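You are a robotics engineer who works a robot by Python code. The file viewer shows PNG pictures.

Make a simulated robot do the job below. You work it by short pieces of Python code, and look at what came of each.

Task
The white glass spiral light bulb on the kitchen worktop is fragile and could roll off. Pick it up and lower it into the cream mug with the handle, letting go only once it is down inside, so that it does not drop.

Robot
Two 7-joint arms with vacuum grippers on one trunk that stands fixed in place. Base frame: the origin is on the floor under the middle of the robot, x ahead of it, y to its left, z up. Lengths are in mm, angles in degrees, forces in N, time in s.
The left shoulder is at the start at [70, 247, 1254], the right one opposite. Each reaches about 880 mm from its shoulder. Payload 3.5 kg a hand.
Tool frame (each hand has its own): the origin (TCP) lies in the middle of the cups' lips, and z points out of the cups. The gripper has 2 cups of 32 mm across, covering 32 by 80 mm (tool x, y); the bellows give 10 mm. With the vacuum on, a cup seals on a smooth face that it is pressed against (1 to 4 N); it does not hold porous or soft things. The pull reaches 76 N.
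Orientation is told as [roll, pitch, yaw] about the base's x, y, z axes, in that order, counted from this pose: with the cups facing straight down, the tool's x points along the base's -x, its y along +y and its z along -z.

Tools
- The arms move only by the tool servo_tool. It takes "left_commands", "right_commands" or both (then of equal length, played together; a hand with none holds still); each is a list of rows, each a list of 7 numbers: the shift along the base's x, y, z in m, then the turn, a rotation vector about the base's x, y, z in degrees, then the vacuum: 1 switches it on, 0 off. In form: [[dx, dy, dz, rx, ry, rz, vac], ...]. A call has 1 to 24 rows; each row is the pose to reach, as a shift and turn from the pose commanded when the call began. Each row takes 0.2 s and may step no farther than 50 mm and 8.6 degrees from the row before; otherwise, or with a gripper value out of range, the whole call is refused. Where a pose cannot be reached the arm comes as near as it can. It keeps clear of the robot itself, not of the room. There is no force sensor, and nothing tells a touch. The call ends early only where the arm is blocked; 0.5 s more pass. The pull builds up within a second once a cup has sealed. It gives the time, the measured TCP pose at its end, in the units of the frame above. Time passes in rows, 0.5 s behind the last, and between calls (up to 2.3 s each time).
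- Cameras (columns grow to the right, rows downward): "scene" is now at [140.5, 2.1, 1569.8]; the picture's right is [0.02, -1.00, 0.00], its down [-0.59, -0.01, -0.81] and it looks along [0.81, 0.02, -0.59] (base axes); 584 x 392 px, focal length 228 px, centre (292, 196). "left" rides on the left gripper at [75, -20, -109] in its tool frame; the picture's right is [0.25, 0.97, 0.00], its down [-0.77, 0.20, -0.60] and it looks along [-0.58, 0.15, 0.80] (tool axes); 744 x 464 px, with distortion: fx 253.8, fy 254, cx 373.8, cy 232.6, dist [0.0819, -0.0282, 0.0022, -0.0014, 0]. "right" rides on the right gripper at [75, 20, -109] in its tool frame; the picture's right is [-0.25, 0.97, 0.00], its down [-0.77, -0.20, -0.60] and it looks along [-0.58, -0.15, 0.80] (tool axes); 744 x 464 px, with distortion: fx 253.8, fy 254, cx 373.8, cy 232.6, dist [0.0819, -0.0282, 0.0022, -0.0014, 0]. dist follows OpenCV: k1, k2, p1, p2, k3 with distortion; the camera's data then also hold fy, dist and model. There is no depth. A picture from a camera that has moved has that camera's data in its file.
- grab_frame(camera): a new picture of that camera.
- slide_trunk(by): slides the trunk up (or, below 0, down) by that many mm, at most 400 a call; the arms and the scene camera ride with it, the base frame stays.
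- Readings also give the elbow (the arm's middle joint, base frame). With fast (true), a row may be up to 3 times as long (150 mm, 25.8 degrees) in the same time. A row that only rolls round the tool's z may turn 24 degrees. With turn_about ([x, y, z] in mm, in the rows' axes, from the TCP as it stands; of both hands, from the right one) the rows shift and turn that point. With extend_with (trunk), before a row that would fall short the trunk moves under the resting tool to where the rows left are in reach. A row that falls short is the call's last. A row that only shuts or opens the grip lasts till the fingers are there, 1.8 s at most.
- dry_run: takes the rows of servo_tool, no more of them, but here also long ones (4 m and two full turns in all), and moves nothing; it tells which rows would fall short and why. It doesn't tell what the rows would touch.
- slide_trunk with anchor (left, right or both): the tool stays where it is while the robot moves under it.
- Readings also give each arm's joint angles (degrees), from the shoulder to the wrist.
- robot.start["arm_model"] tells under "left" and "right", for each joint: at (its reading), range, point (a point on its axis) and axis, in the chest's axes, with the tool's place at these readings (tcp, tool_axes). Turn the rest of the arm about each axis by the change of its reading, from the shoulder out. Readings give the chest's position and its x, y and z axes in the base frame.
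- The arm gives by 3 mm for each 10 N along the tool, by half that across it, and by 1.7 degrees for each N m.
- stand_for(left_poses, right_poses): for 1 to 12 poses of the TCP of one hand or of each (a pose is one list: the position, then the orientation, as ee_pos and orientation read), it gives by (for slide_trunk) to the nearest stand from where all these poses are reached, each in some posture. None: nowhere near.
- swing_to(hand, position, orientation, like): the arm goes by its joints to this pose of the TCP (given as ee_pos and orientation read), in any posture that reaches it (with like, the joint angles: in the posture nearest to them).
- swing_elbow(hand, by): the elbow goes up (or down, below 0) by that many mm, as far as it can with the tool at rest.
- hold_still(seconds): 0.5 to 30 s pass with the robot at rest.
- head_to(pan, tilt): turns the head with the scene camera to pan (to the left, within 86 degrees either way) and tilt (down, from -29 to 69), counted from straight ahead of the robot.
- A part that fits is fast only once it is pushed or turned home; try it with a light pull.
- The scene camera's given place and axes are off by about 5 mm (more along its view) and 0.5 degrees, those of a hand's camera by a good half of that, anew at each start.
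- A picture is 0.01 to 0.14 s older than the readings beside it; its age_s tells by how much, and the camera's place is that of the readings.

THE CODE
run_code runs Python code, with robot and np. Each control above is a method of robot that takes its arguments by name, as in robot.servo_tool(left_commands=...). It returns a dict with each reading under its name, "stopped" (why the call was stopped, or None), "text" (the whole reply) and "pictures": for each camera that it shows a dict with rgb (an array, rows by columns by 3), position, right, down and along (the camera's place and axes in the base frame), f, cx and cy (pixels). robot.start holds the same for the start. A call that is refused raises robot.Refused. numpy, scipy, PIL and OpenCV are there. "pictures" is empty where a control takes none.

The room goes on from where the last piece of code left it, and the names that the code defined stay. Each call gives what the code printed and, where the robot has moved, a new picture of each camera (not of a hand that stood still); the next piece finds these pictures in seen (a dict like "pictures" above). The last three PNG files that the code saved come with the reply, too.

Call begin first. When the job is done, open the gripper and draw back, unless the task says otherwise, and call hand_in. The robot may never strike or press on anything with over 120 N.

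Request:
begin()

```text
The code runs in /workdir/runs/start0.
t: 0.0
left_ee_pos: [453.3, 445.5, 1319.6]
left_orientation: [0.0, 0.1, 0.0]
left_joint angles: [156.8, -4.3, -53.0, 93.9, -55.5, -64.4, 2.7]
left_elbow: [228.4, 245.8, 1576.9]
right_ee_pos: [458.2, -11.4, 1256.9]
right_orientation: [0.1, 0.0, 0.0]
right_joint angles: [145.1, 3.6, 63.0, 94.7, 62.3, -53.0, 0.9]
right_elbow: [287.0, -242.4, 1542.1]
trunk travel left (down, up): [-750.0, 90.0]
chest position: [-0.9, 0.4, 1253.4]
chest axes: [[1.0, 0.0, -0.0001], [0.0, 1.0, -0.0001], [0.0001, 0.0001, 1.0]]
head pan, tilt: [1.2, 36.1]
at 0 s; pictures: scene, right, left
```

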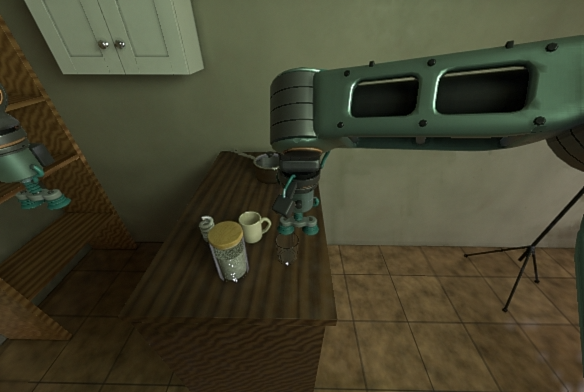

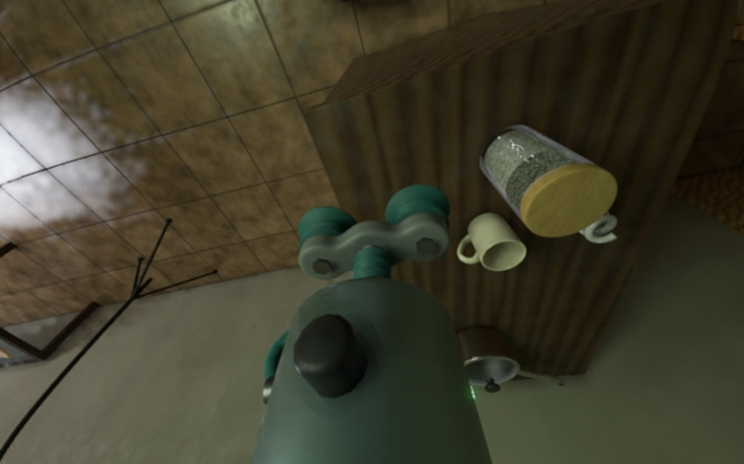

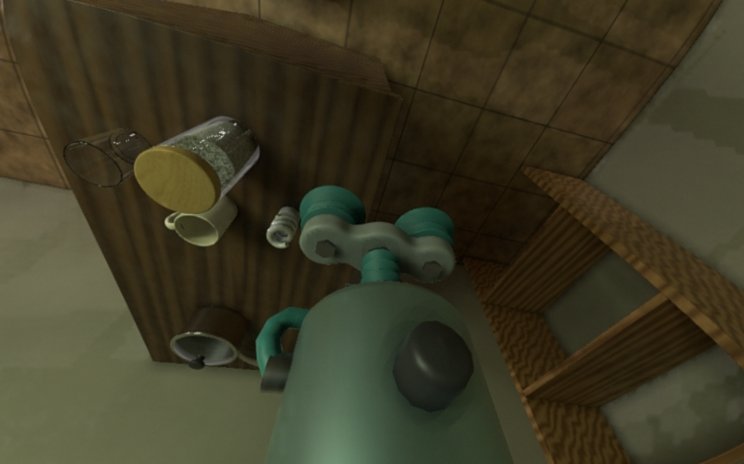

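```python
import numpy as np, cv2
from PIL import Image
S=robot.start
print(S.keys())
for k,v in S['pictures'].items():
    print(k,{a:(b if a!='rgb' else b.shape) for a,b in v.items()})
print(S['arm_model'])
print(S['text'])
def crop(p,box,sc,name,gain=1.0):
    im=p['rgb'] if isinstance(p,dict) else p
    x0,y0,x1,y1=box
    c=im[y0:y1,x0:x1].astype(np.float32)
    c=np.clip(c*gain,0,255).astype(np.uint8)
    c=cv2.resize(c,None,fx=sc,fy=sc,interpolation=cv2.INTER_CUBIC)
    Image.fromarray(c).save(name)
crop(S['pictures']['scene'],(170,180,330,300),6,'a.png',1.4)
crop(S['pictures']['left'],(120,100,340,280),5,'b.png',1.4)
crop(S['pictures']['right'],(440,110,640,290),5,'c.png',1.4)
```

```text
dict_keys(['stopped', 'text', 't', 'left_ee_pos', 'left_orientation', 'left_joint angles', 'left_elbow', 'right_ee_pos', 'right_orientation', 'right_joint angles', 'right_elbow', 'trunk travel left (down, up)', 'chest position', 'chest axes', 'head pan, tilt', 'pictures', 'arm_model'])
scene {'position': array([ 140.5,    2.1, 1569.8]), 'right': array([ 2.130e-02, -9.998e-01,  1.000e-04]), 'down': array([-0.5898, -0.0127, -0.8074]), 'along': array([ 0.8073,  0.0172, -0.59  ]), 'f': 228.3, 'cx': 292.0, 'cy': 196.0, 'age_s': 0.073, 'rgb': (392, 584, 3)}
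right {'position': array([ 383.1,    7.3, 1365.7]), 'right': array([2.532e-01, 9.674e-01, 8.000e-04]), 'down': array([ 0.7704, -0.2022,  0.6047]), 'along': array([ 0.5852, -0.1524, -0.7965]), 'f': 253.8, 'cx': 373.8, 'cy': 232.6, 'fy': 254.0, 'dist': array([ 0.0819, -0.0282,  0.0022, -0.0014,  0.    ]), 'model': 'radial', 'age_s': 0.091, 'rgb': (464, 744, 3)}
left {'position': array([ 379.5,  425.5, 1427.4]), 'right': array([-2.529e-01,  9.675e-01, -7.000e-04]), 'down': array([0.771 , 0.2019, 0.604 ]), 'along': array([ 0.5845,  0.1522, -0.797 ]), 'f': 253.8, 'cx': 373.8, 'cy': 232.6, 'fy': 254.0, 'dist': array([ 0.0819, -0.0282,  0.0022, -0.0014,  0.    ]), 'model': 'radial', 'age_s': 0.077, 'rgb': (464, 744, 3)}
{'left': {'at': [156.78, -4.25, -52.97, 93.86, -55.53, -64.43, 2.71], 'range': [[-66.0, 170.0], [-23.0, 147.0], [-147.0, 147.0], [2.0, 144.0], [-84.0, 84.0], [-115.0, 115.0], [-172.0, 172.0]], 'point': [[69.8, 174.1, 0.1], [69.8, 246.6, 0.1], [111.9, 238.6, 98.3], [228.1, 244.8, 321.8], [382.1, 448.8, 287.4], [452.1, 445.5, 253.9], [452.1, 445.5, 198.9]], 'axis': [[0.0, -1.0, -0.0001], [-0.9191, 0.0, 0.3941], [-0.393, 0.0743, -0.9165], [-0.7161, 0.6005, 0.3557], [0.4309, -0.0205, 0.9021], [-0.0473, -0.9989, -0.0001], [-0.0001, -0.0001, 1.0]], 'slides': [False, False, False, False, False, False, False], 'tcp': [452.2, 445.5, 63.9], 'tool_axes': [[-1.0, 0.0, -0.0001], [0.0, 1.0, 0.0001], [0.0001, 0.0001, -1.0]]}, 'right': {'at': [145.12, 3.63, 63.05, 94.68, 62.35, -53.01, 0.93], 'range': [[-66.0, 170.0], [-23.0, 147.0], [-147.0, 147.0], [2.0, 144.0], [-84.0, 84.0], [-115.0, 115.0], [-172.0, 172.0]], 'point': [[69.8, -174.3, 0.1], [69.8, -246.8, 0.1], [131.0, -253.6, 87.8], [286.2, -241.9, 286.0], [396.1, -13.2, 239.4], [458.2, -12.2, 192.6], [458.2, -12.2, 137.6]],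 'axis': [[0.0, -1.0, -0.0001], [0.8205, 0.0001, -0.5717], [0.5705, -0.0634, 0.8188], [-0.7149, 0.4523, 0.5332], [-0.6016, -0.0094, -0.7987], [0.0162, -0.9999, -0.0004], [0.0, 0.0004, -1.0]], 'slides': [False, False, False, False, False, False, False], 'tcp': [458.2, -12.1, 2.6], 'tool_axes': [[-1.0, 0.0, 0.0], [0.0, 1.0, 0.0004], [0.0, 0.0004, -1.0]]}}
t: 0.0
left_ee_pos: [453.3, 445.5, 1319.6]
left_orientation: [0.0, 0.1, 0.0]
left_joint angles: [156.8, -4.3, -53.0, 93.9, -55.5, -64.4, 2.7]
left_elbow: [228.4, 245.8, 1576.9]
right_ee_pos: [458.2, -11.4, 1256.9]
right_orientation: [0.1, 0.0, 0.0]
right_joint angles: [145.1, 3.6, 63.0, 94.7, 62.3, -53.0, 0.9]
right_elbow: [287.0, -242.4, 1542.1]
trunk travel left (down, up): [-750.0, 90.0]
chest position: [-0.9, 0.4, 1253.4]
chest axes: [[1.0, 0.0, -0.0001], [0.0, 1.0, -0.0001], [0.0001, 0.0001, 1.0]]
head pan, tilt: [1.2, 36.1]
at 0 s; pictures: a.png, b.png, c.png
```

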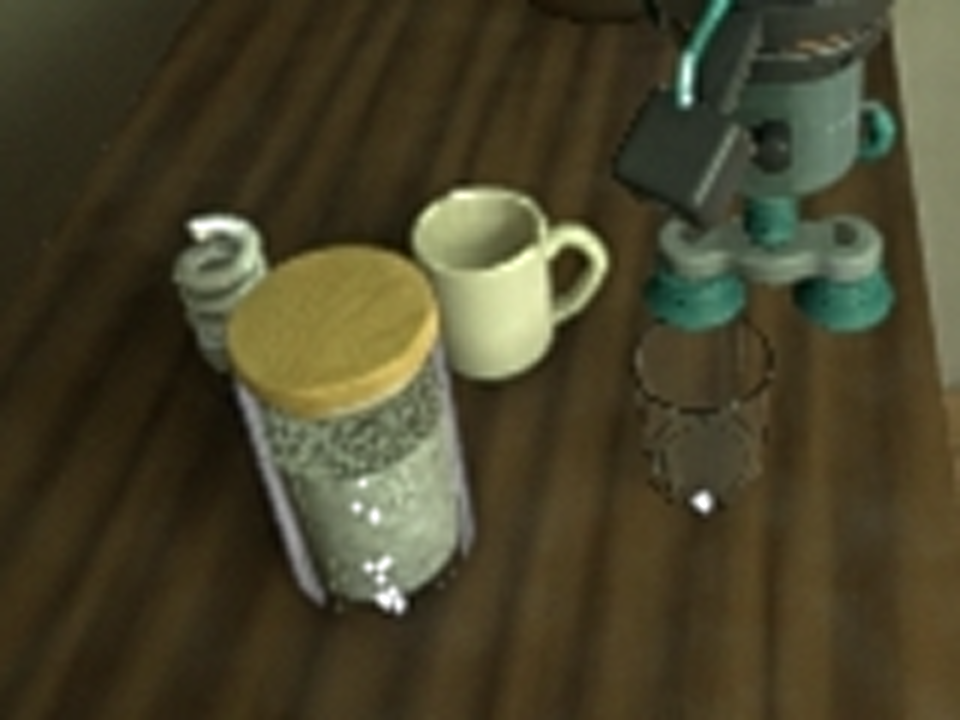

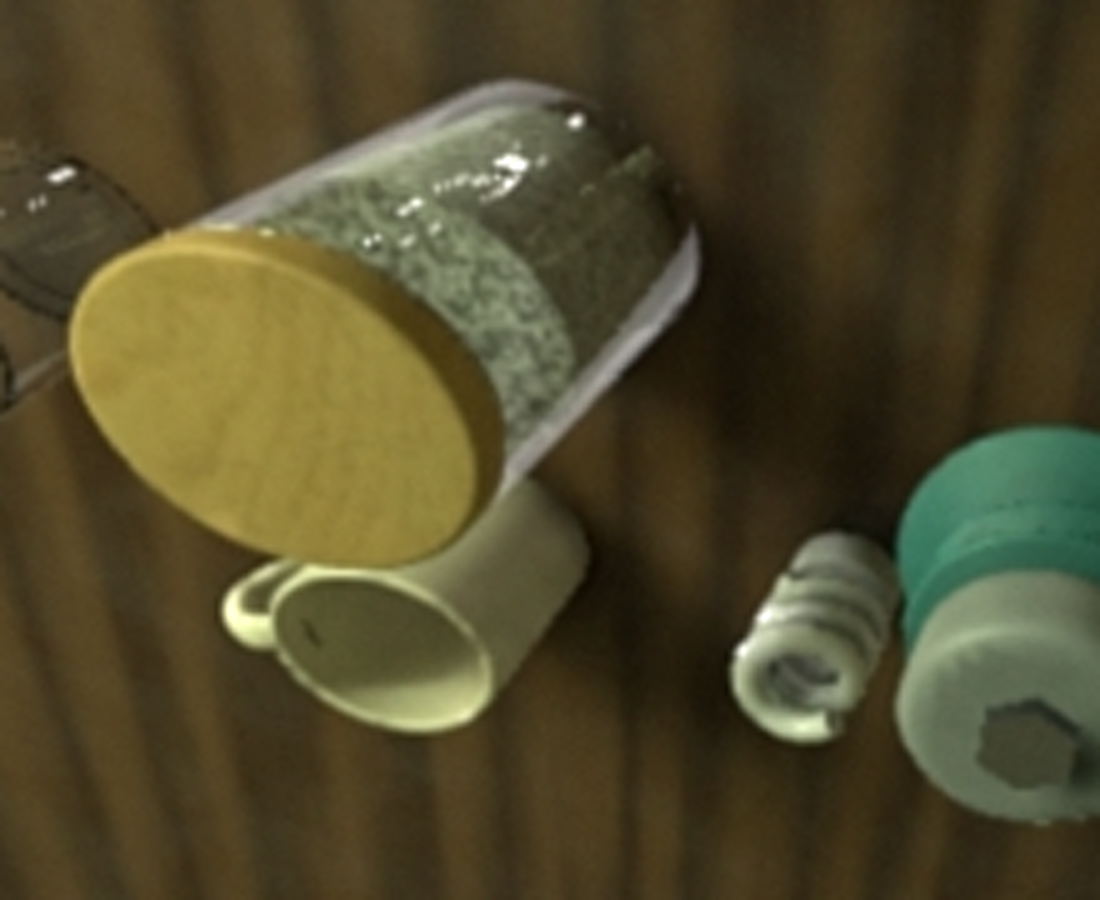

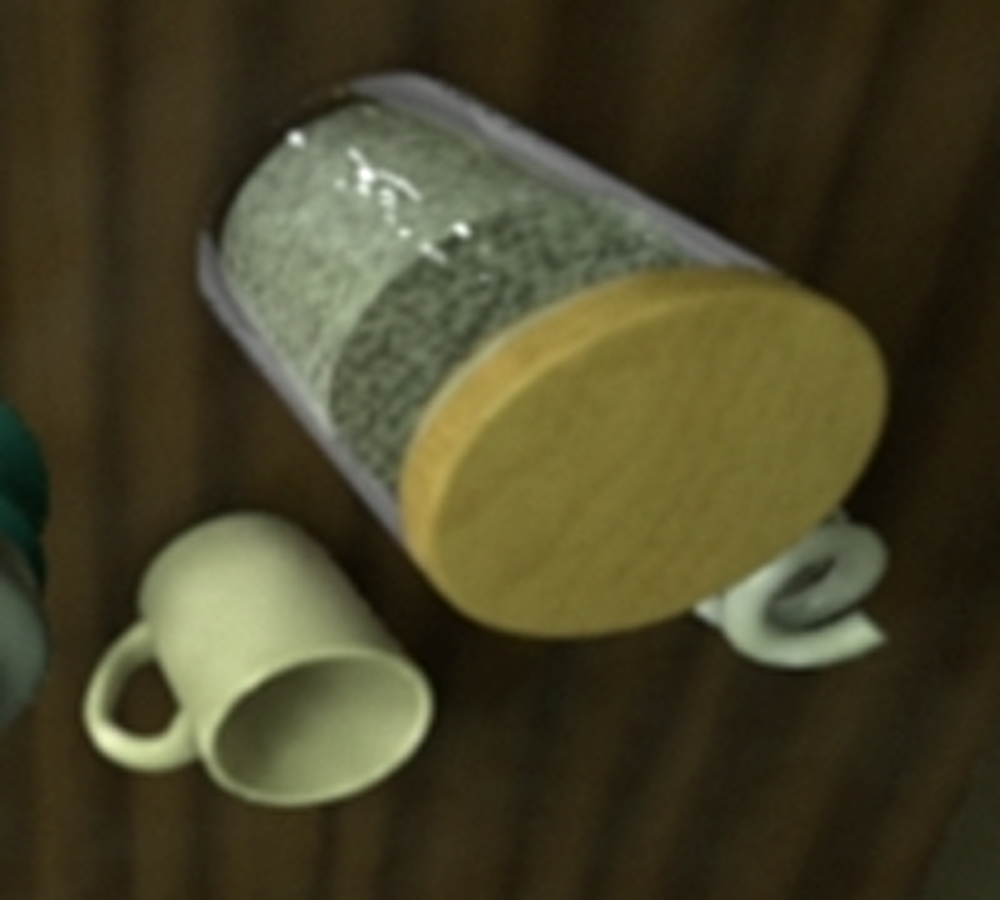

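```python
def Kd(p):
    K=np.array([[p['f'],0,p['cx']],[0,p.get('fy',p['f']),p['cy']],[0,0,1.]])
    d=np.array(p.get('dist',np.zeros(5)),float)
    return K,d
def Rc(p): return np.array([p['right'],p['down'],p['along']],float)
def ray(p,uv):
    K,d=Kd(p)
    n=cv2.undistortPointsIter(np.array([[uv]],float),K,d,None,None,(cv2.TERM_CRITERIA_COUNT|cv2.TERM_CRITERIA_EPS,100,1e-9))[0,0]
    v=Rc(p).T@np.array([n[0],n[1],1.]); return np.array(p['position'],float),v/np.linalg.norm(v)
def proj(p,X):
    X=np.atleast_2d(np.array(X,float)); K,d=Kd(p)
    c=(X-p['position'])@Rc(p).T
    uv,_=cv2.projectPoints(c.reshape(-1,1,3),np.zeros(3),np.zeros(3),K,d)
    return uv.reshape(-1,2)
def tri(obs):
    A=np.zeros((3,3));b=np.zeros(3);rs=[]
    for p,uv in obs:
        o,v=ray(p,uv);M=np.eye(3)-np.outer(v,v);A+=M;b+=M@o;rs.append((o,M))
    X=np.linalg.solve(A,b)
    return X.round(1),[round(float(np.linalg.norm(M@(X-o))),1) for o,M in rs]
def onz(p,uv,z):
    o,v=ray(p,uv);return (o+v*(z-o[2])/v[2]).round(1)
P0=S['pictures'];sc,L,Rr=P0['scene'],P0['left'],P0['right']
def cv(box,s,xy): return (box[0]+(xy[0]+.5)/s-.5,box[1]+(xy[1]+.5)/s-.5)
a=lambda x,y:(sc,cv((170,180),6,(x,y)))
b=lambda x,y:(L,cv((120,100),5,(x,y)))
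c=lambda x,y:(Rr,cv((440,110),5,(x,y)))
print('mug rim',tri([a(480,228),b(383,650),c(320,727)]))
print('jar top',tri([a(333,318),b(275,405),c(660,462)]))
print('bulb top',tri([a(218,255),b(800,680),c(805,595)]))
print('table corner near right',tri([(sc,(336,321)),(Rr,(303,111))]))
print('table corner near left',tri([(sc,(119,317)),(L,(404,97))]))
print('table corner far left',tri([(sc,(221,151)),(Rr,(586,373))]))
print('glass rim',tri([a(705,362),(L,(93,163))]))
```

```text
mug rim (array([ 763.5,  165.3, 1010. ]), [6.4, 2.5, 7.4])
jar top (array([ 604.6,  201.8, 1093. ]), [4.6, 1.9, 5.6])
bulb top (array([ 743.2,  320.3, 1004.8]), [6.1, 2.9, 6.4])
table corner near right (array([ 442.1, -114.7,  937.8]), [5.4, 5.4])
table corner near left (array([449.6, 499.2, 911.2]), [0.5, 0.5])
table corner far left (array([1637.4,  544.4,  863.6]), [3.2, 3.2])
glass rim (array([ 660.9,   29.2, 1011.4]), [0.6, 0.6])
at 0 s; pictures: none, as the robot has not moved
```

```python
from scipy.spatial.transform import Rotation as Rot, Slerp
R0=np.diag([-1.,1,-1])
def Rof(o): return Rot.from_euler('xyz',o,degrees=True).as_matrix()@R0
def Oof(R): return Rot.from_matrix(R@R0.T).as_euler('xyz',degrees=True)
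last=S
cmd={h:(np.array(S[h+'_ee_pos'],float),Rof(S[h+'_orientation'])) for h in('left','right')}
vac={'left':0,'right':0}
def rows_to(h,pos,ori=None,step=30,ast=6,v=None):
    p0,Ra=cmd[h]; pos=np.array(pos,float)
    Rb=Ra if ori is None else (Rof(ori) if np.ndim(ori)==1 else ori)
    rv=Rot.from_matrix(Rb@Ra.T).as_rotvec(degrees=True)
    n=int(max(1,np.ceil(np.linalg.norm(pos-p0)/step),np.ceil(np.linalg.norm(rv)/ast)))
    v=vac[h] if v is None else v
    return [list((pos-p0)*i/n/1000)+list(rv*i/n)+[v] for i in range(1,n+1)],pos,Rb
def show(r,h):
    print('t',r['t'],'stopped',r['stopped'],h,r[h+'_ee_pos'],r[h+'_orientation'],'J',r[h+'_joint angles'],'elb',r[h+'_elbow'],'chest z',r['chest position'][2])
def move(h,pos,ori=None,step=30,ast=6,v=None,quiet=False):
    global last
    rows,pos,Rb=rows_to(h,pos,ori,step,ast,v)
    if v is not None: vac[h]=v
    while rows:
        chunk=np.array(rows[:24]);rows=rows[24:]
        r=robot.servo_tool(**{h+'_commands':chunk.tolist()});last=r
        e=chunk[-1]
        cmd[h]=(cmd[h][0]+e[:3]*1000,Rot.from_rotvec(e[3:6],degrees=True).as_matrix()@cmd[h][1])
        if r['stopped'] or np.linalg.norm(cmd[h][0]-np.array(r[h+'_ee_pos']))>8:
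            print('!!!',r['text']);return r
        rows=[list(np.array(q[:6])-e[:6])+[q[6]] for q in rows]
    if not quiet: show(r,h)
    return r
def dry(h,pos,ori=None):
    rows,_,_=rows_to(h,pos,ori,step=1e9,ast=1e9)
    n=8;e=np.array(rows[-1])
    rows=[list(e[:6]*i/n)+[e[6]] for i in range(1,n+1)]
    print(robot.dry_run(**{h+'_commands':rows})['text'])
dry('left',[680,400,1130])
dry('left',[743,344,1005])
dry('left',[763,190,1010])
print(robot.stand_for(left_poses=[[743,344,1005,0,0,0],[763,190,1010,0,0,0],[763,190,1150,0,0,0]])['text'])
```

```text
every row is in reach
every row is in reach
every row is in reach
by: None
at 0 s; pictures: scene
```

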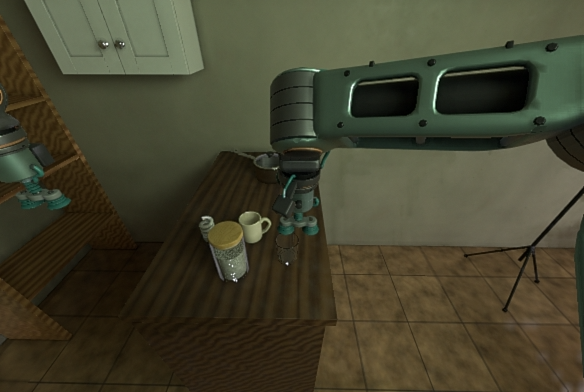

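```python
from scipy.optimize import least_squares
AM=S['arm_model']
def fk(h,q,chest=None):
    m=AM[h];T=np.eye(4);pts=[]
    for i in range(7):
        pts.append(T[:3,:3]@np.array(m['point'][i])+T[:3,3])
        ax=np.array(m['axis'][i]);ax=ax/np.linalg.norm(ax);p=np.array(m['point'][i])
        Ri=Rot.from_rotvec(ax*np.radians(q[i]-m['at'][i])).as_matrix()
        Ti=np.eye(4);Ti[:3,:3]=Ri;Ti[:3,3]=p-Ri@p;T=T@Ti
    c=np.array(last['chest position'] if chest is None else chest)
    return T[:3,:3]@np.array(m['tcp'])+T[:3,3]+c,T[:3,:3]@np.array(m['tool_axes']).T,np.array(pts)+c
def ik(h,pos,ori,q0=None,chest=None):
    m=AM[h];q0=np.array(last[h+'_joint angles'] if q0 is None else q0,float);rg=np.array(m['range'])
    Rt=Rof(ori) if np.ndim(ori)==1 else ori
    def f(q):
        p,R,_=fk(h,q,chest);return np.r_[p-pos,Rot.from_matrix(R@Rt.T).as_rotvec(degrees=True)*5,(q-q0)*0.002]
    s=least_squares(f,np.clip(q0,rg[:,0]+1.01,rg[:,1]-1.01),bounds=(rg[:,0]+1,rg[:,1]-1))
    return s.x.round(1),round(float(np.linalg.norm(s.fun[:6])),1)
for p in ([743,344,1005],[763,190,1010],[763,190,1150],[743,344,1150],[790,190,1100],[763,141,1100],[810,190,1100]):
    print(p,ik('left',p,[0,0,0]), robot.stand_for(left_poses=[p+[0,0,0]])['text'])
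dry('left',[763,190,1150])
```

```text
[743, 344, 1005] (array([ 98. ,   8.8,  -7.3,  26.3, -18.5, -70.6,   7.7]), 0.0) by: None
[763, 190, 1010] (array([ 90.6,  -4.7,   0.1,  10.3,  -0. , -79.8,   4.7]), 3.9) by: None
[763, 190, 1150] (array([102.1,  -4.6,   1. ,  10.3,  -0. , -91. ,   4.7]), 6.7) by: None
[743, 344, 1150] (array([109.2,   9. ,  -4.6,  24.3, -14.4, -84.5,   4.3]), 0.0) by: None
[790, 190, 1100] (array([ 97.9,  -4.5,   0.6,  10.3,  -0. , -84.8,   4.5]), 25.4) by: None
[763, 141, 1100] (array([ 98. ,  -8.6,   1.2,  10.3,  -0. , -86.8,   8.7]), 7.8) by: None
[810, 190, 1100] (array([ 97.8,  -4.3,   0.6,  10.3,  -0. , -82.8,   4.4]), 42.0) by: None
left hand would fall short: row 8 (row 8: the arm is stretched; short by 8.0 mm and 0.0 degrees; the last pose is in reach with the trunk moved by 50.0 mm; with extend_with the robot looks for a place from which the rows are in reach)
at 0 s; pictures: scene
```

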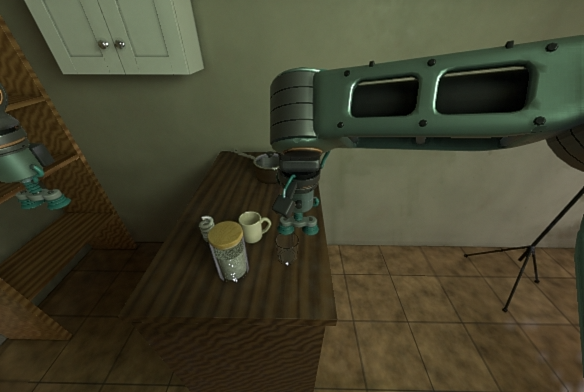

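```python
V={}
r=move('left',[690,400,1130],[0,0,0])
V['l1']=robot.grab_frame(camera='left')['pictures']['left']
u=proj(V['l1'],[743,320,960])[0];print(u)
x,y=int(u[0]),int(u[1])
crop(V['l1'],(x-70,y-70,x+70,y+70),7,'a.png',1.3)
```

```text
t 2.8 stopped None left [688.8, 399.2, 1128.7] [0.0, 0.2, 0.0] J [119.4, 10.2, -22.7, 48.7, -39.5, -66.4, 17.0] elb [390.9, 321.6, 1398.9] chest z 1253.4
[291.29314339 160.36942533]
at 3 s; pictures: scene, left, a.png
```

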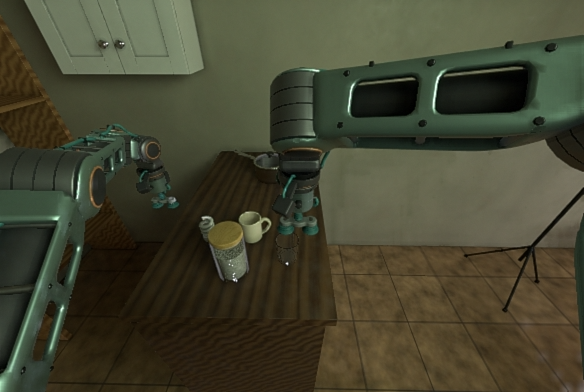

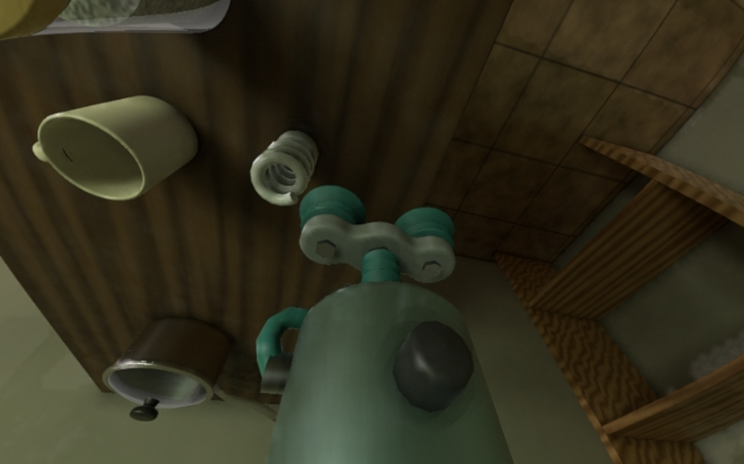

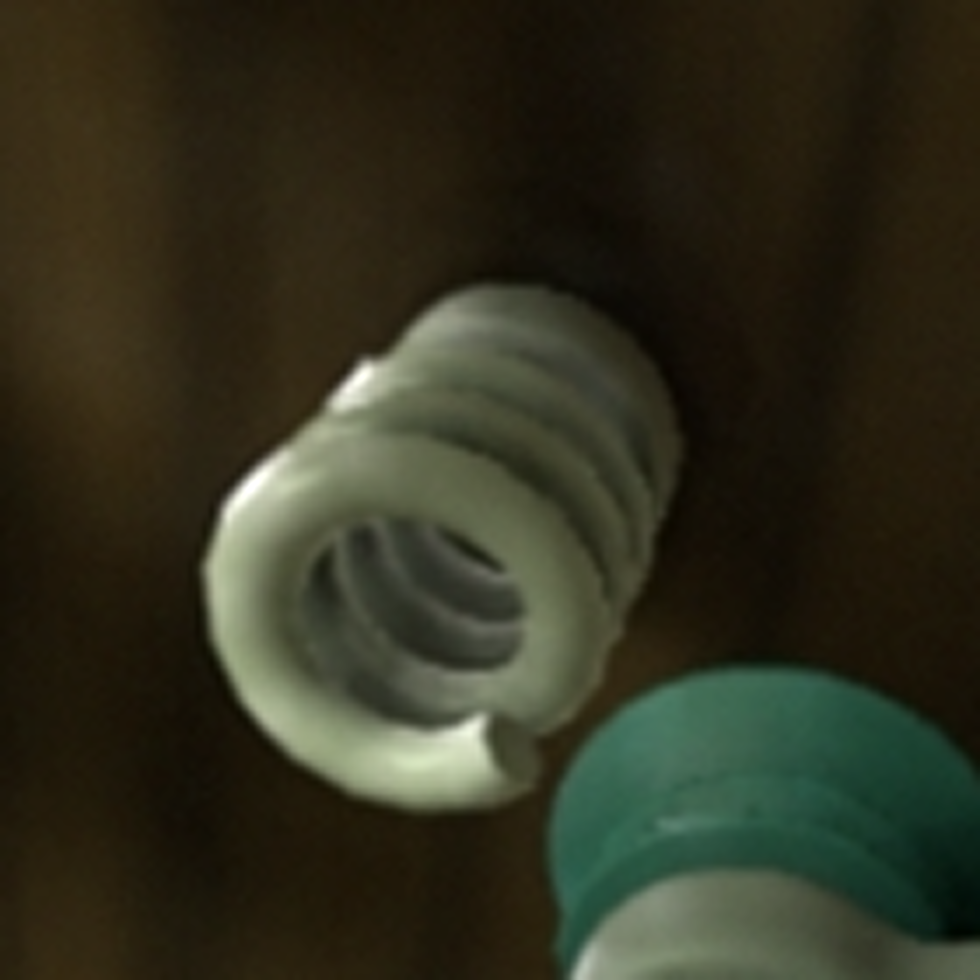

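```python
l1=lambda X,Y:(V['l1'],cv((291-70,160-70),7,(X,Y)))
print('tube end',tri([l1(512,757),b(833,720),c(875,632)]))
def campose(h,pos,ori):
    R=Rof(ori) if np.ndim(ori)==1 else ori
    p=S['pictures'][h];Rs=Rof(S[h+'_orientation']);t=Rs.T@(p['position']-np.array(S[h+'_ee_pos']))
    d=dict(p);d['position']=np.array(pos)+R@t
    for k in('right','down','along'): d[k]=R@Rs.T@p[k]
    return d
for pos,ori in (([700,450,1050],[0,-40,-25]),([720,440,990],[0,-45,-25])):
    d=campose('left',pos,ori);print(d['position'].round(),proj(d,[[743,320,905],[743,320,1005]]).round(),ik('left',pos,ori))
r=move('left',[700,450,1060],[0,-40,-25])
V['l2']=robot.grab_frame(camera='left')['pictures']['left']
u=proj(V['l2'],[743,320,960])[0];print(u)
x,y=int(u[0]),int(u[1])
crop(V['l2'],(x-70,y-70,x+70,y+70),7,'a.png',1.3)
```

```text
tube end (array([ 758.1,  335. , 1009.8]), [0.9, 2.1, 2.4])
[ 577.  485. 1085.] [[276.  76.]
 [247. 175.]] (array([118.8,  19.3, -28.5,  70.8, -47.1, -10.8, -26.5]), 0.0)
[ 595.  476. 1014.] [[252. 104.]
 [218. 231.]] (array([109.1,  21.5, -23.2,  64.6, -46.8,  -3.4, -27.7]), 0.0)
t 5.0 stopped None left [699.3, 450.5, 1058.4] [0.2, -40.0, -24.8] J [117.4, 15.6, -35.7, 70.2, -53.6, -6.8, -21.4] elb [381.6, 361.7, 1389.5] chest z 1254.1
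[261.87120642 120.12919253]
at 5 s; pictures: scene, left, a.png
```

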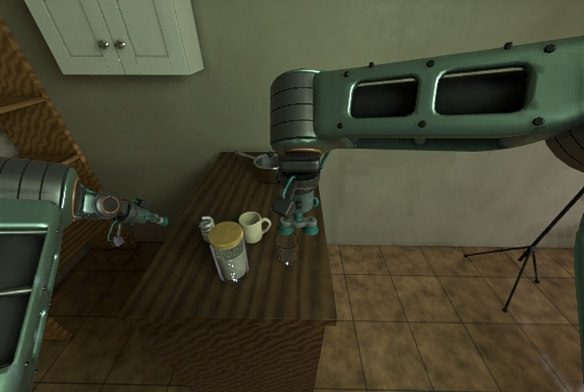

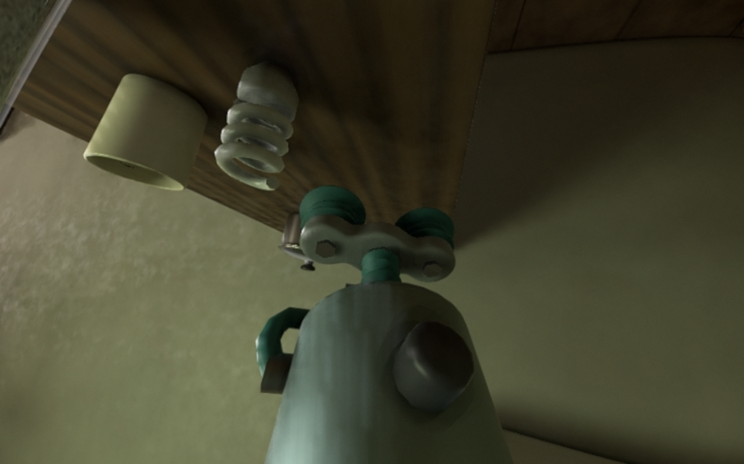

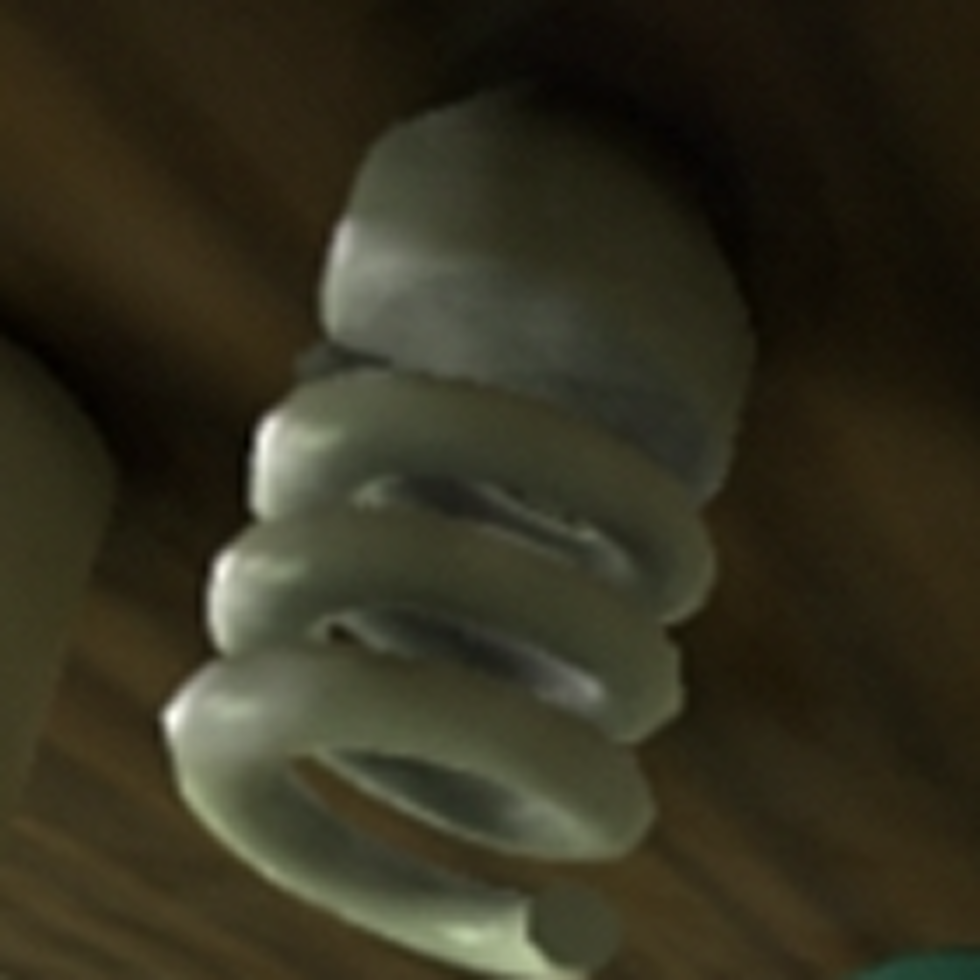

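```python
l2=lambda X,Y:(V['l2'],cv((261-70,120-70),7,(X,Y)))
print('tube end',tri([l1(512,757),b(833,720),c(875,632),l2(573,927)]))
print('tube end',tri([l1(512,757),l2(573,927)]))
r=move('left',[730,445,985],[0,-50,-30])
V['l3']=robot.grab_frame(camera='left')['pictures']['left']
def virt(p,center,size=900,span=180,up=(0,0,1),gain=1.5,gamma=0.8):
    # undistorted upright view aimed at center; returns image and a camera dict
    o=np.array(p['position'],float);a_=np.array(center,float)-o;dist=np.linalg.norm(a_);a_/=dist
    rt=np.cross(a_,up);rt/=np.linalg.norm(rt);dn=np.cross(a_,rt)
    f=size*dist/span
    q=dict(position=o,right=rt,down=dn,along=a_,f=f,cx=size/2,cy=size/2)
    K,d=Kd(p);Kn=np.array([[f,0,size/2],[0,f,size/2],[0,0,1]])
    m1,m2=cv2.initUndistortRectifyMap(K,d,Rc(q)@Rc(p).T,Kn,(size,size),cv2.CV_32FC1)
    im=cv2.remap(p['rgb'],m1,m2,cv2.INTER_CUBIC).astype(np.float32)/255
    q['rgb']=(np.clip(im*gain,0,1)**gamma*255).astype(np.uint8)
    return q
def save(q,n): Image.fromarray(q['rgb'] if isinstance(q,dict) else q).save(n)
q3=virt(V['l3'],[743,320,955]);save(q3,'a.png')
```

```text
tube end (array([ 757.4,  334.9, 1010.9]), [1.1, 1.7, 2.8, 0.8])
tube end (array([ 756.8,  335.8, 1012.3]), [0.4, 0.4])
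t 6.3 stopped None left [730.1, 445.5, 982.9] [0.1, -50.0, -30.0] J [102.0, 23.6, -25.8, 54.1, -56.6, -0.2, -25.9] elb [392.1, 404.5, 1296.5] chest z 1254.1
at 6 s; pictures: scene, left, a.png
```

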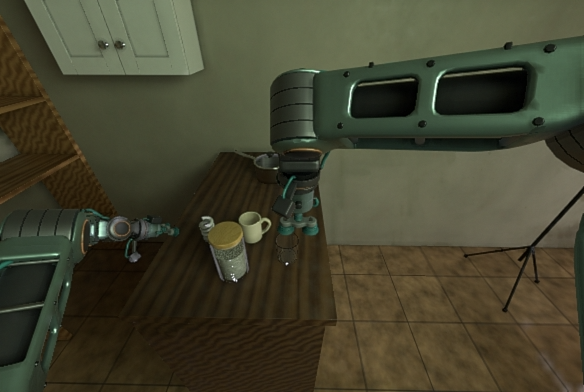

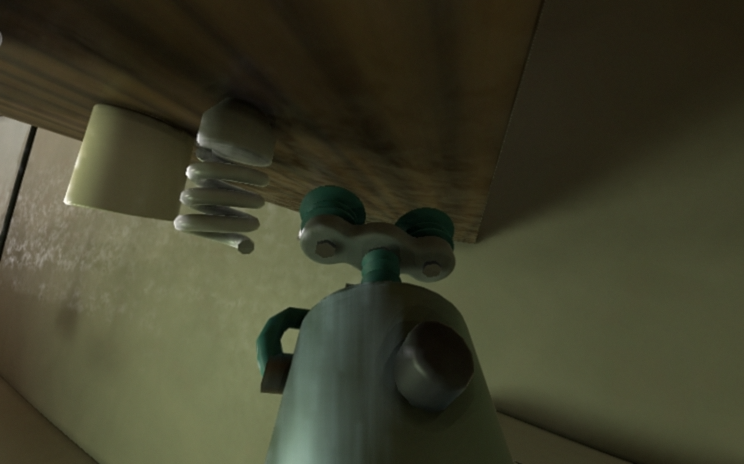

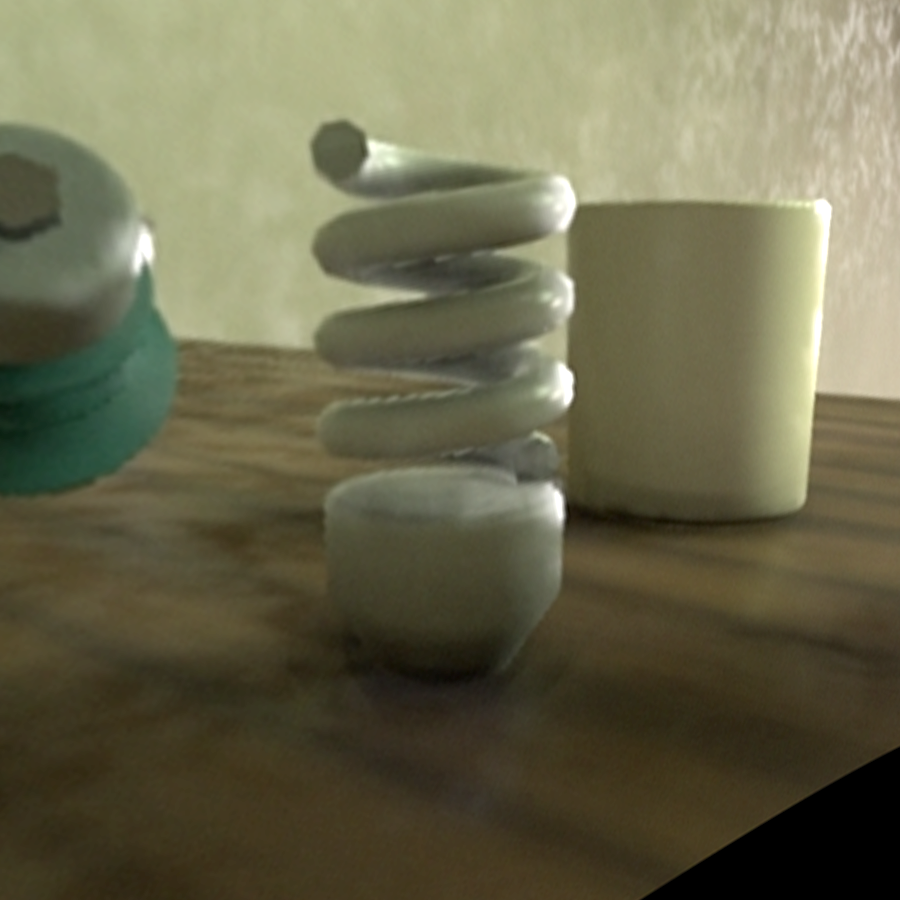

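```python
q=virt(V['l3'],[743,320,920],span=110,gain=4,gamma=0.7);save(q,'a.png')
def ortho(p,z,x0,x1,y0,y1,res=1.0):
    xs=np.arange(x1,x0,-res);ys=np.arange(y1,y0,-res)
    Y,X=np.meshgrid(ys,xs);P=np.c_[X.ravel(),Y.ravel(),np.full(X.size,z)]
    uv=proj(p,P).reshape(X.shape+(2,)).astype(np.float32)
    return cv2.remap(p['rgb'],uv[...,0],uv[...,1],cv2.INTER_CUBIC)
def hp(im):
    g=np.log(cv2.GaussianBlur(im.astype(np.float32).sum(2),(0,0),2)+5);return g-cv2.GaussianBlur(g,(0,0),14)
for pa,pb,box in ((V['l1'],V['l2'],(600,700,350,470)),(V['l2'],V['l3'],(690,790,370,480)),(V['l1'],L,(580,700,350,470))):
    res=[]
    for z in range(870,930,2):
        A,B=hp(ortho(pa,z,*box)),hp(ortho(pb,z,*box));res.append((round(float(np.corrcoef(A.ravel(),B.ravel())[0,1]),3),z))
    print(sorted(res)[-4:])
save(np.clip(np.hstack([ortho(p,905,560,860,100,540) for p in (V['l1'],V['l2'],V['l3'])])*2.,0,255).astype(np.uint8),'b.png')
```

```text
[(-0.007, 906), (-0.003, 902), (-0.003, 908), (-0.002, 910)]
[(0.422, 920), (0.429, 922), (0.455, 872), (0.516, 870)]
[(0.124, 920), (0.124, 926), (0.125, 922), (0.125, 924)]
at 6 s; pictures: a.png, b.png
```

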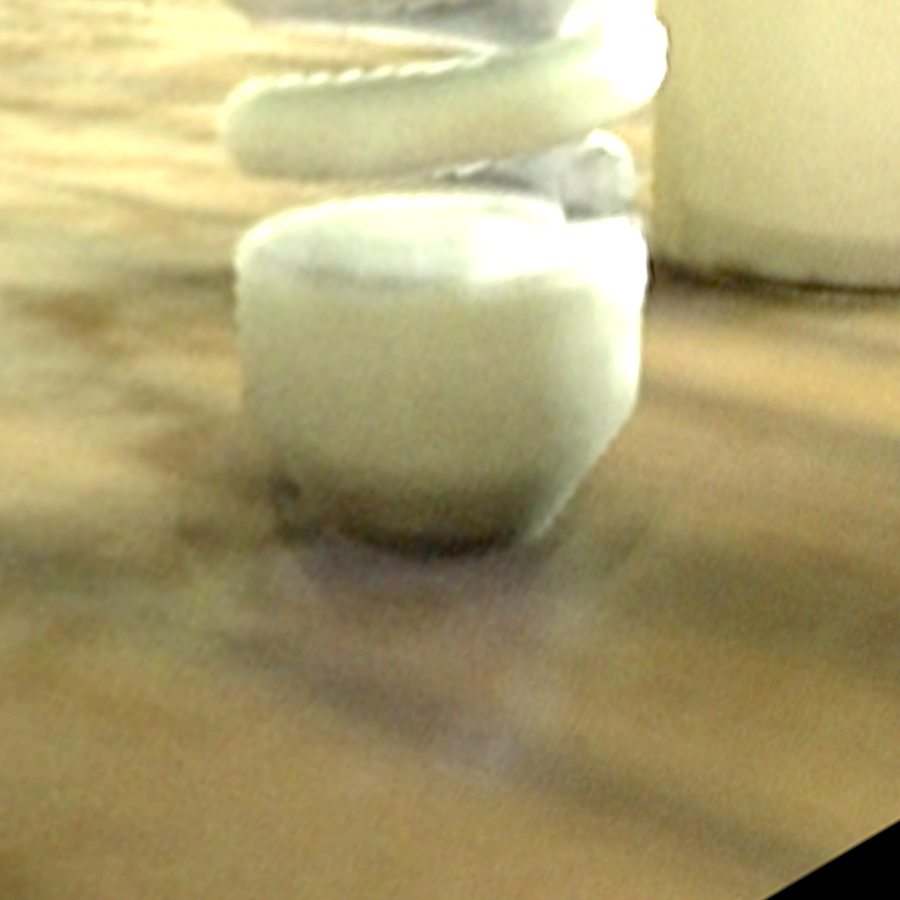

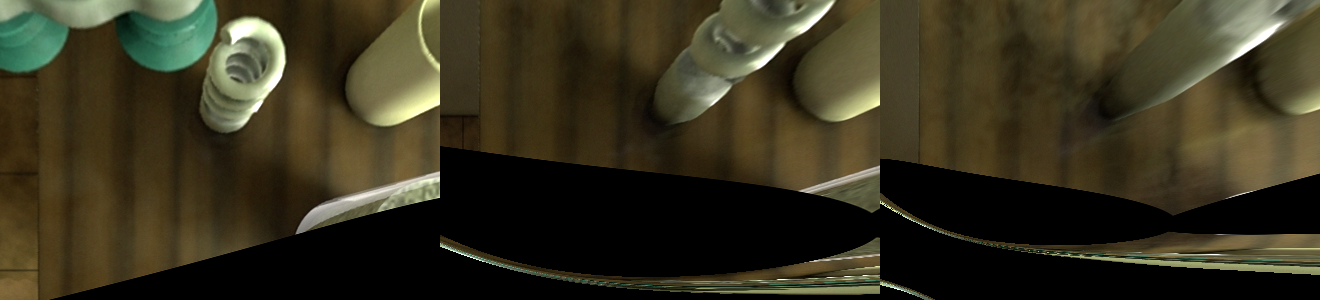

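```python
print('end',tri([l1(512,757),l2(573,927),(q3,(339,149))]))
def circ(c,r,n=72):
    t=np.linspace(0,2*np.pi,n);return np.c_[c[0]+r*np.cos(t),c[1]+r*np.sin(t),np.full(n,c[2])]
def draw(q,curves,col=(255,0,0)):
    im=np.ascontiguousarray(q['rgb'] if isinstance(q,dict) else q).copy()
    for cu in curves:
        uv=proj(q,cu);cv2.polylines(im,[np.round(uv*16).astype(np.int32)],False,col,1,cv2.LINE_AA,4)
    return im
def helix(cx,cy,R,ph,ze,pitch,turns=3.5):
    t=np.linspace(0,turns,300);a_=np.radians(ph)-2*np.pi*t
    return np.c_[cx+R*np.cos(a_),cy+R*np.sin(a_),ze-pitch*t]
H=helix(742,321,20.5,45,1012,18)
cur=[H,circ((742,321,912),13.5),circ((742,321,928),24),circ((742,321,945),24)]
ims=[draw(virt(V[k],[743,320,965],size=600,span=140),cur) for k in('l1','l2','l3')]
save(np.hstack(ims),'a.png')
cur=[circ((763,165,1010),41),circ((763,165,912),41)]
ims=[draw(virt(p,[763,165,965],size=500,span=170),cur) for p in(V['l1'],V['l2'],V['l3'],L,Rr,sc)]
save(np.vstack([np.hstack(ims[:3]),np.hstack(ims[3:])]),'b.png')
cur=[circ((605,202,1093),55),circ((605,202,912),55)]
ims=[draw(virt(p,[605,202,1010],size=500,span=280),cur) for p in(L,Rr,sc)]
save(np.hstack(ims),'c.png')
```

```text
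end (array([ 756.5,  336.1, 1012.7]), [0.3, 0.6, 0.3])
at 6 s; pictures: a.png, b.png, c.png
```

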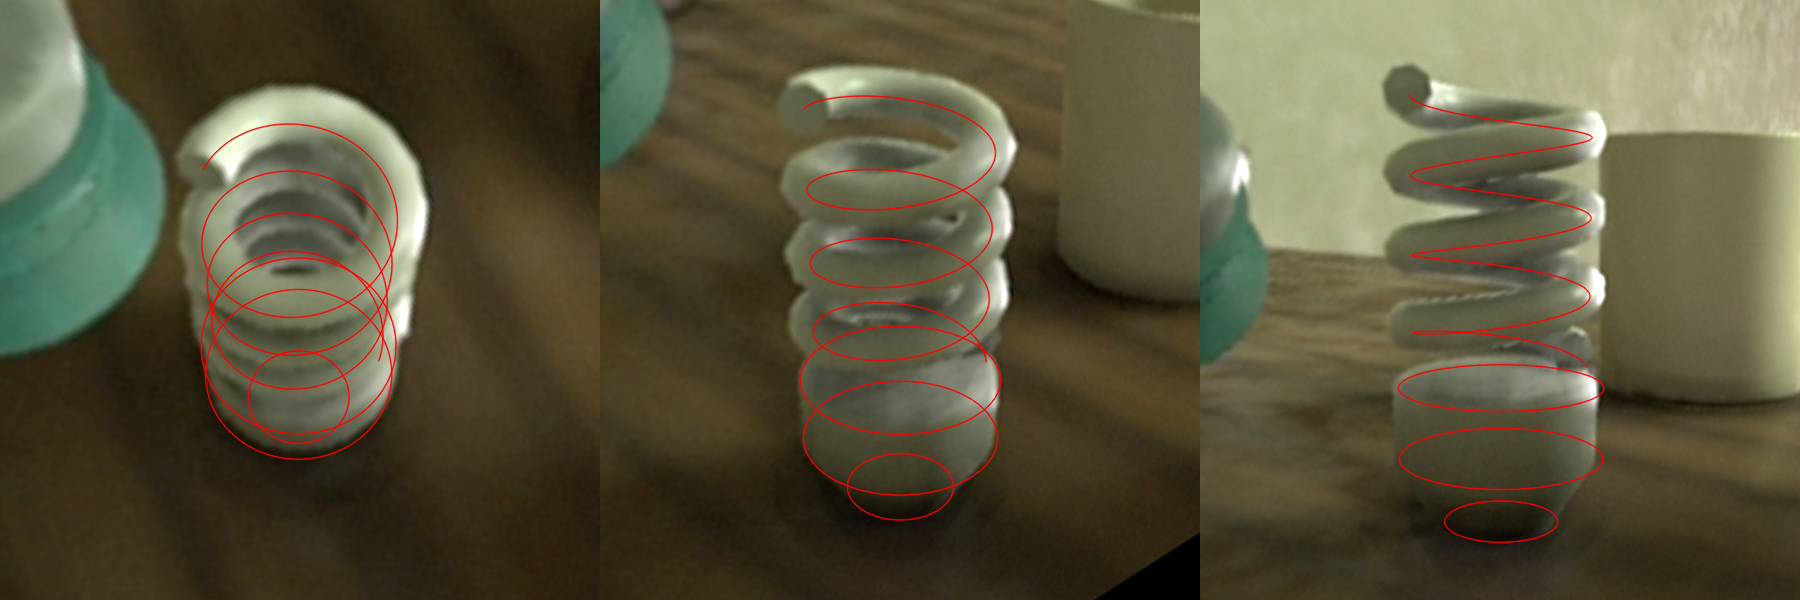

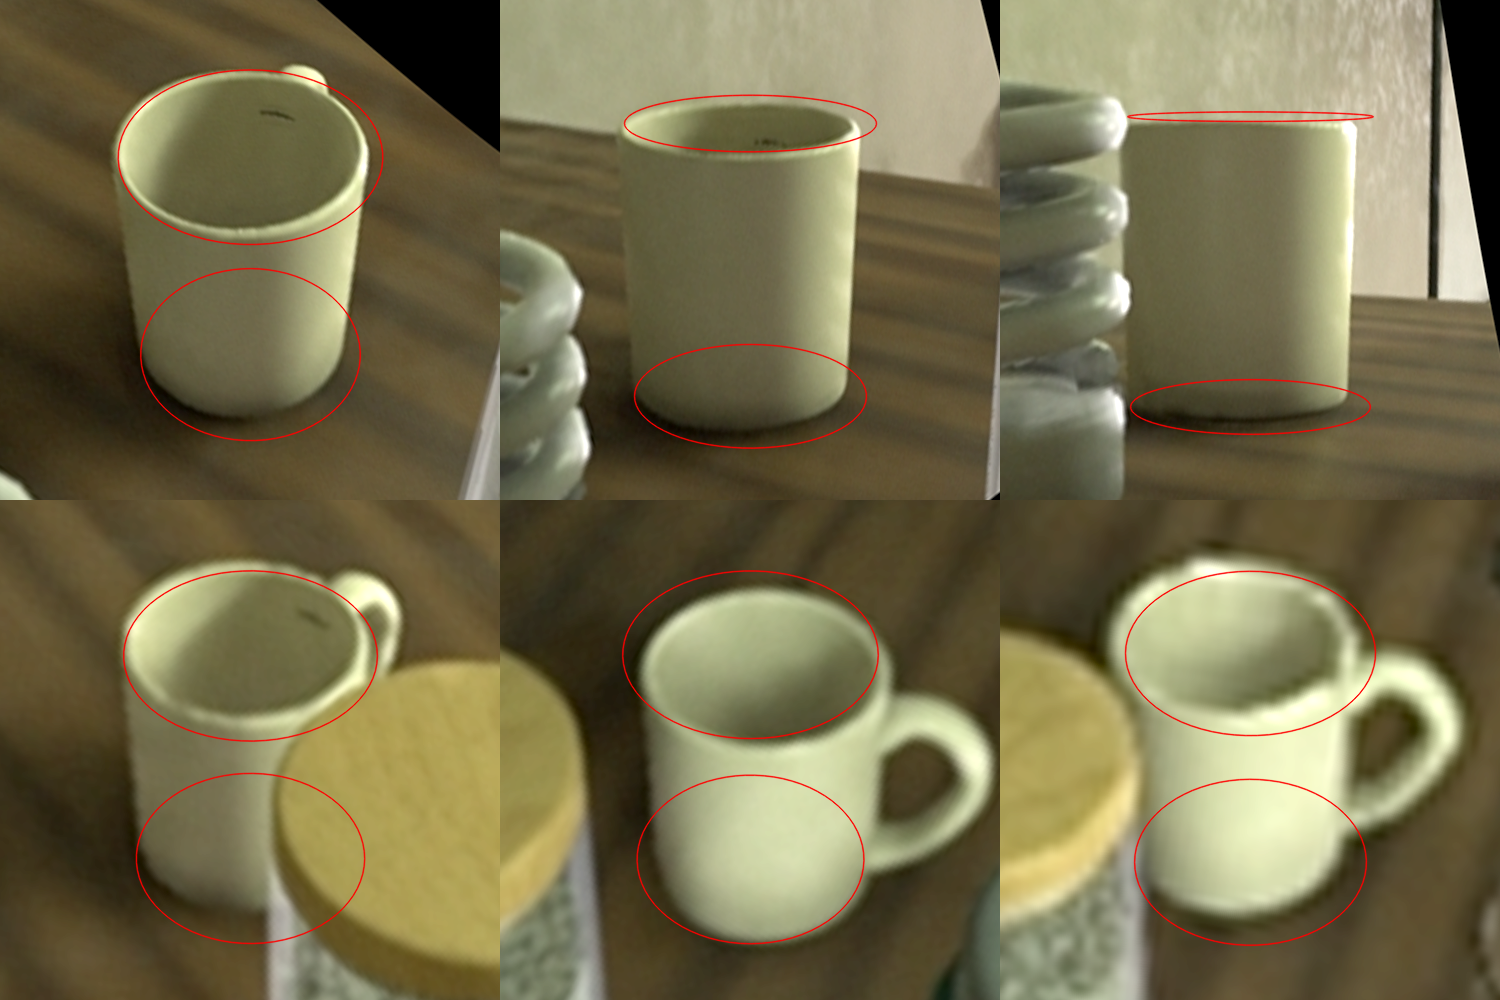

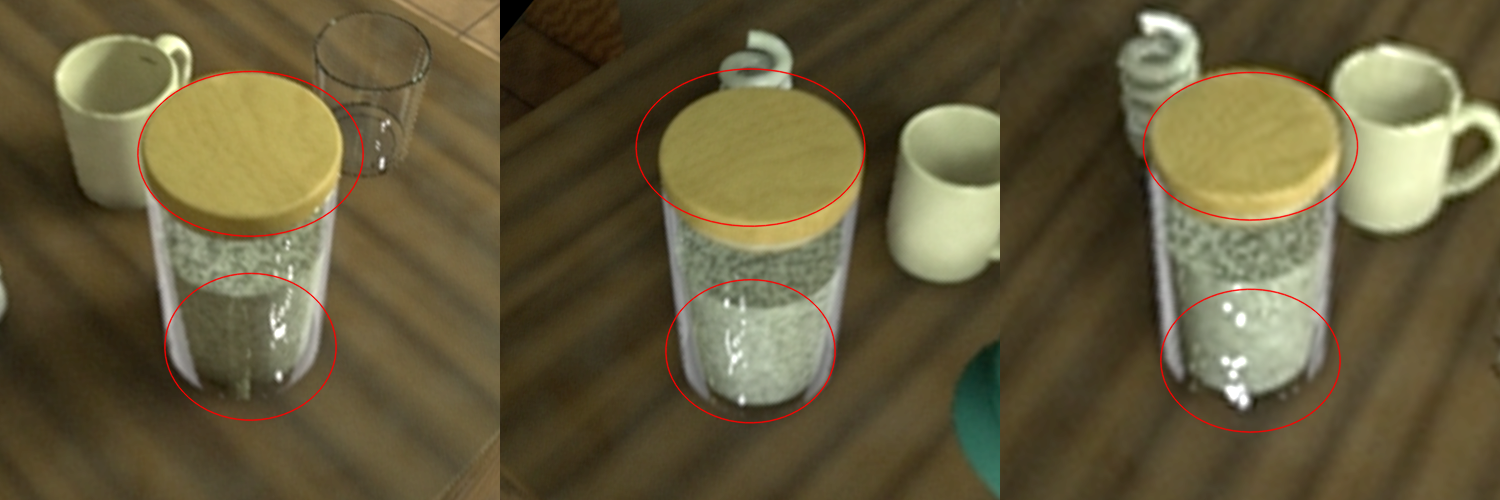

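```python
move('left',[720,430,1100],[0,-30,-30])
move('left',[760,330,1170],[0,-15,-50])
V['l4']=robot.grab_frame(camera='left')['pictures']['left']
def toolpts(P,r=None,h='left'):
    r=last if r is None else r
    return np.array(r[h+'_ee_pos'])+np.atleast_2d(P)@Rof(r[h+'_orientation']).T
q=virt(V['l4'],toolpts([0,0,0])[0],span=120,up=-np.array(V['l4']['down']))
save(draw(q,[toolpts(circ((0,-24,0),16)),toolpts(circ((0,24,0),16))]),'a.png')
print(ik('left',[800,200,1150],[0,-25,-60]))
```

```text
t 8.3 stopped None left [719.1, 430.0, 1099.4] [-0.2, -30.0, -29.7] J [117.8, 14.5, -34.3, 57.2, -55.2, -25.5, -13.5] elb [385.1, 353.2, 1388.7] chest z 1255.5
t 9.9 stopped None left [759.1, 329.4, 1168.8] [0.0, -14.9, -49.9] J [107.7, 14.9, 1.4, 19.6, -40.1, -78.2, -24.1] elb [409.3, 338.1, 1329.4] chest z 1255.5
(array([100.2,   4.1,  20.7,  10.7,  -4.5, -78. , -58. ]), 0.0)
at 10 s; pictures: scene, left, a.png
```

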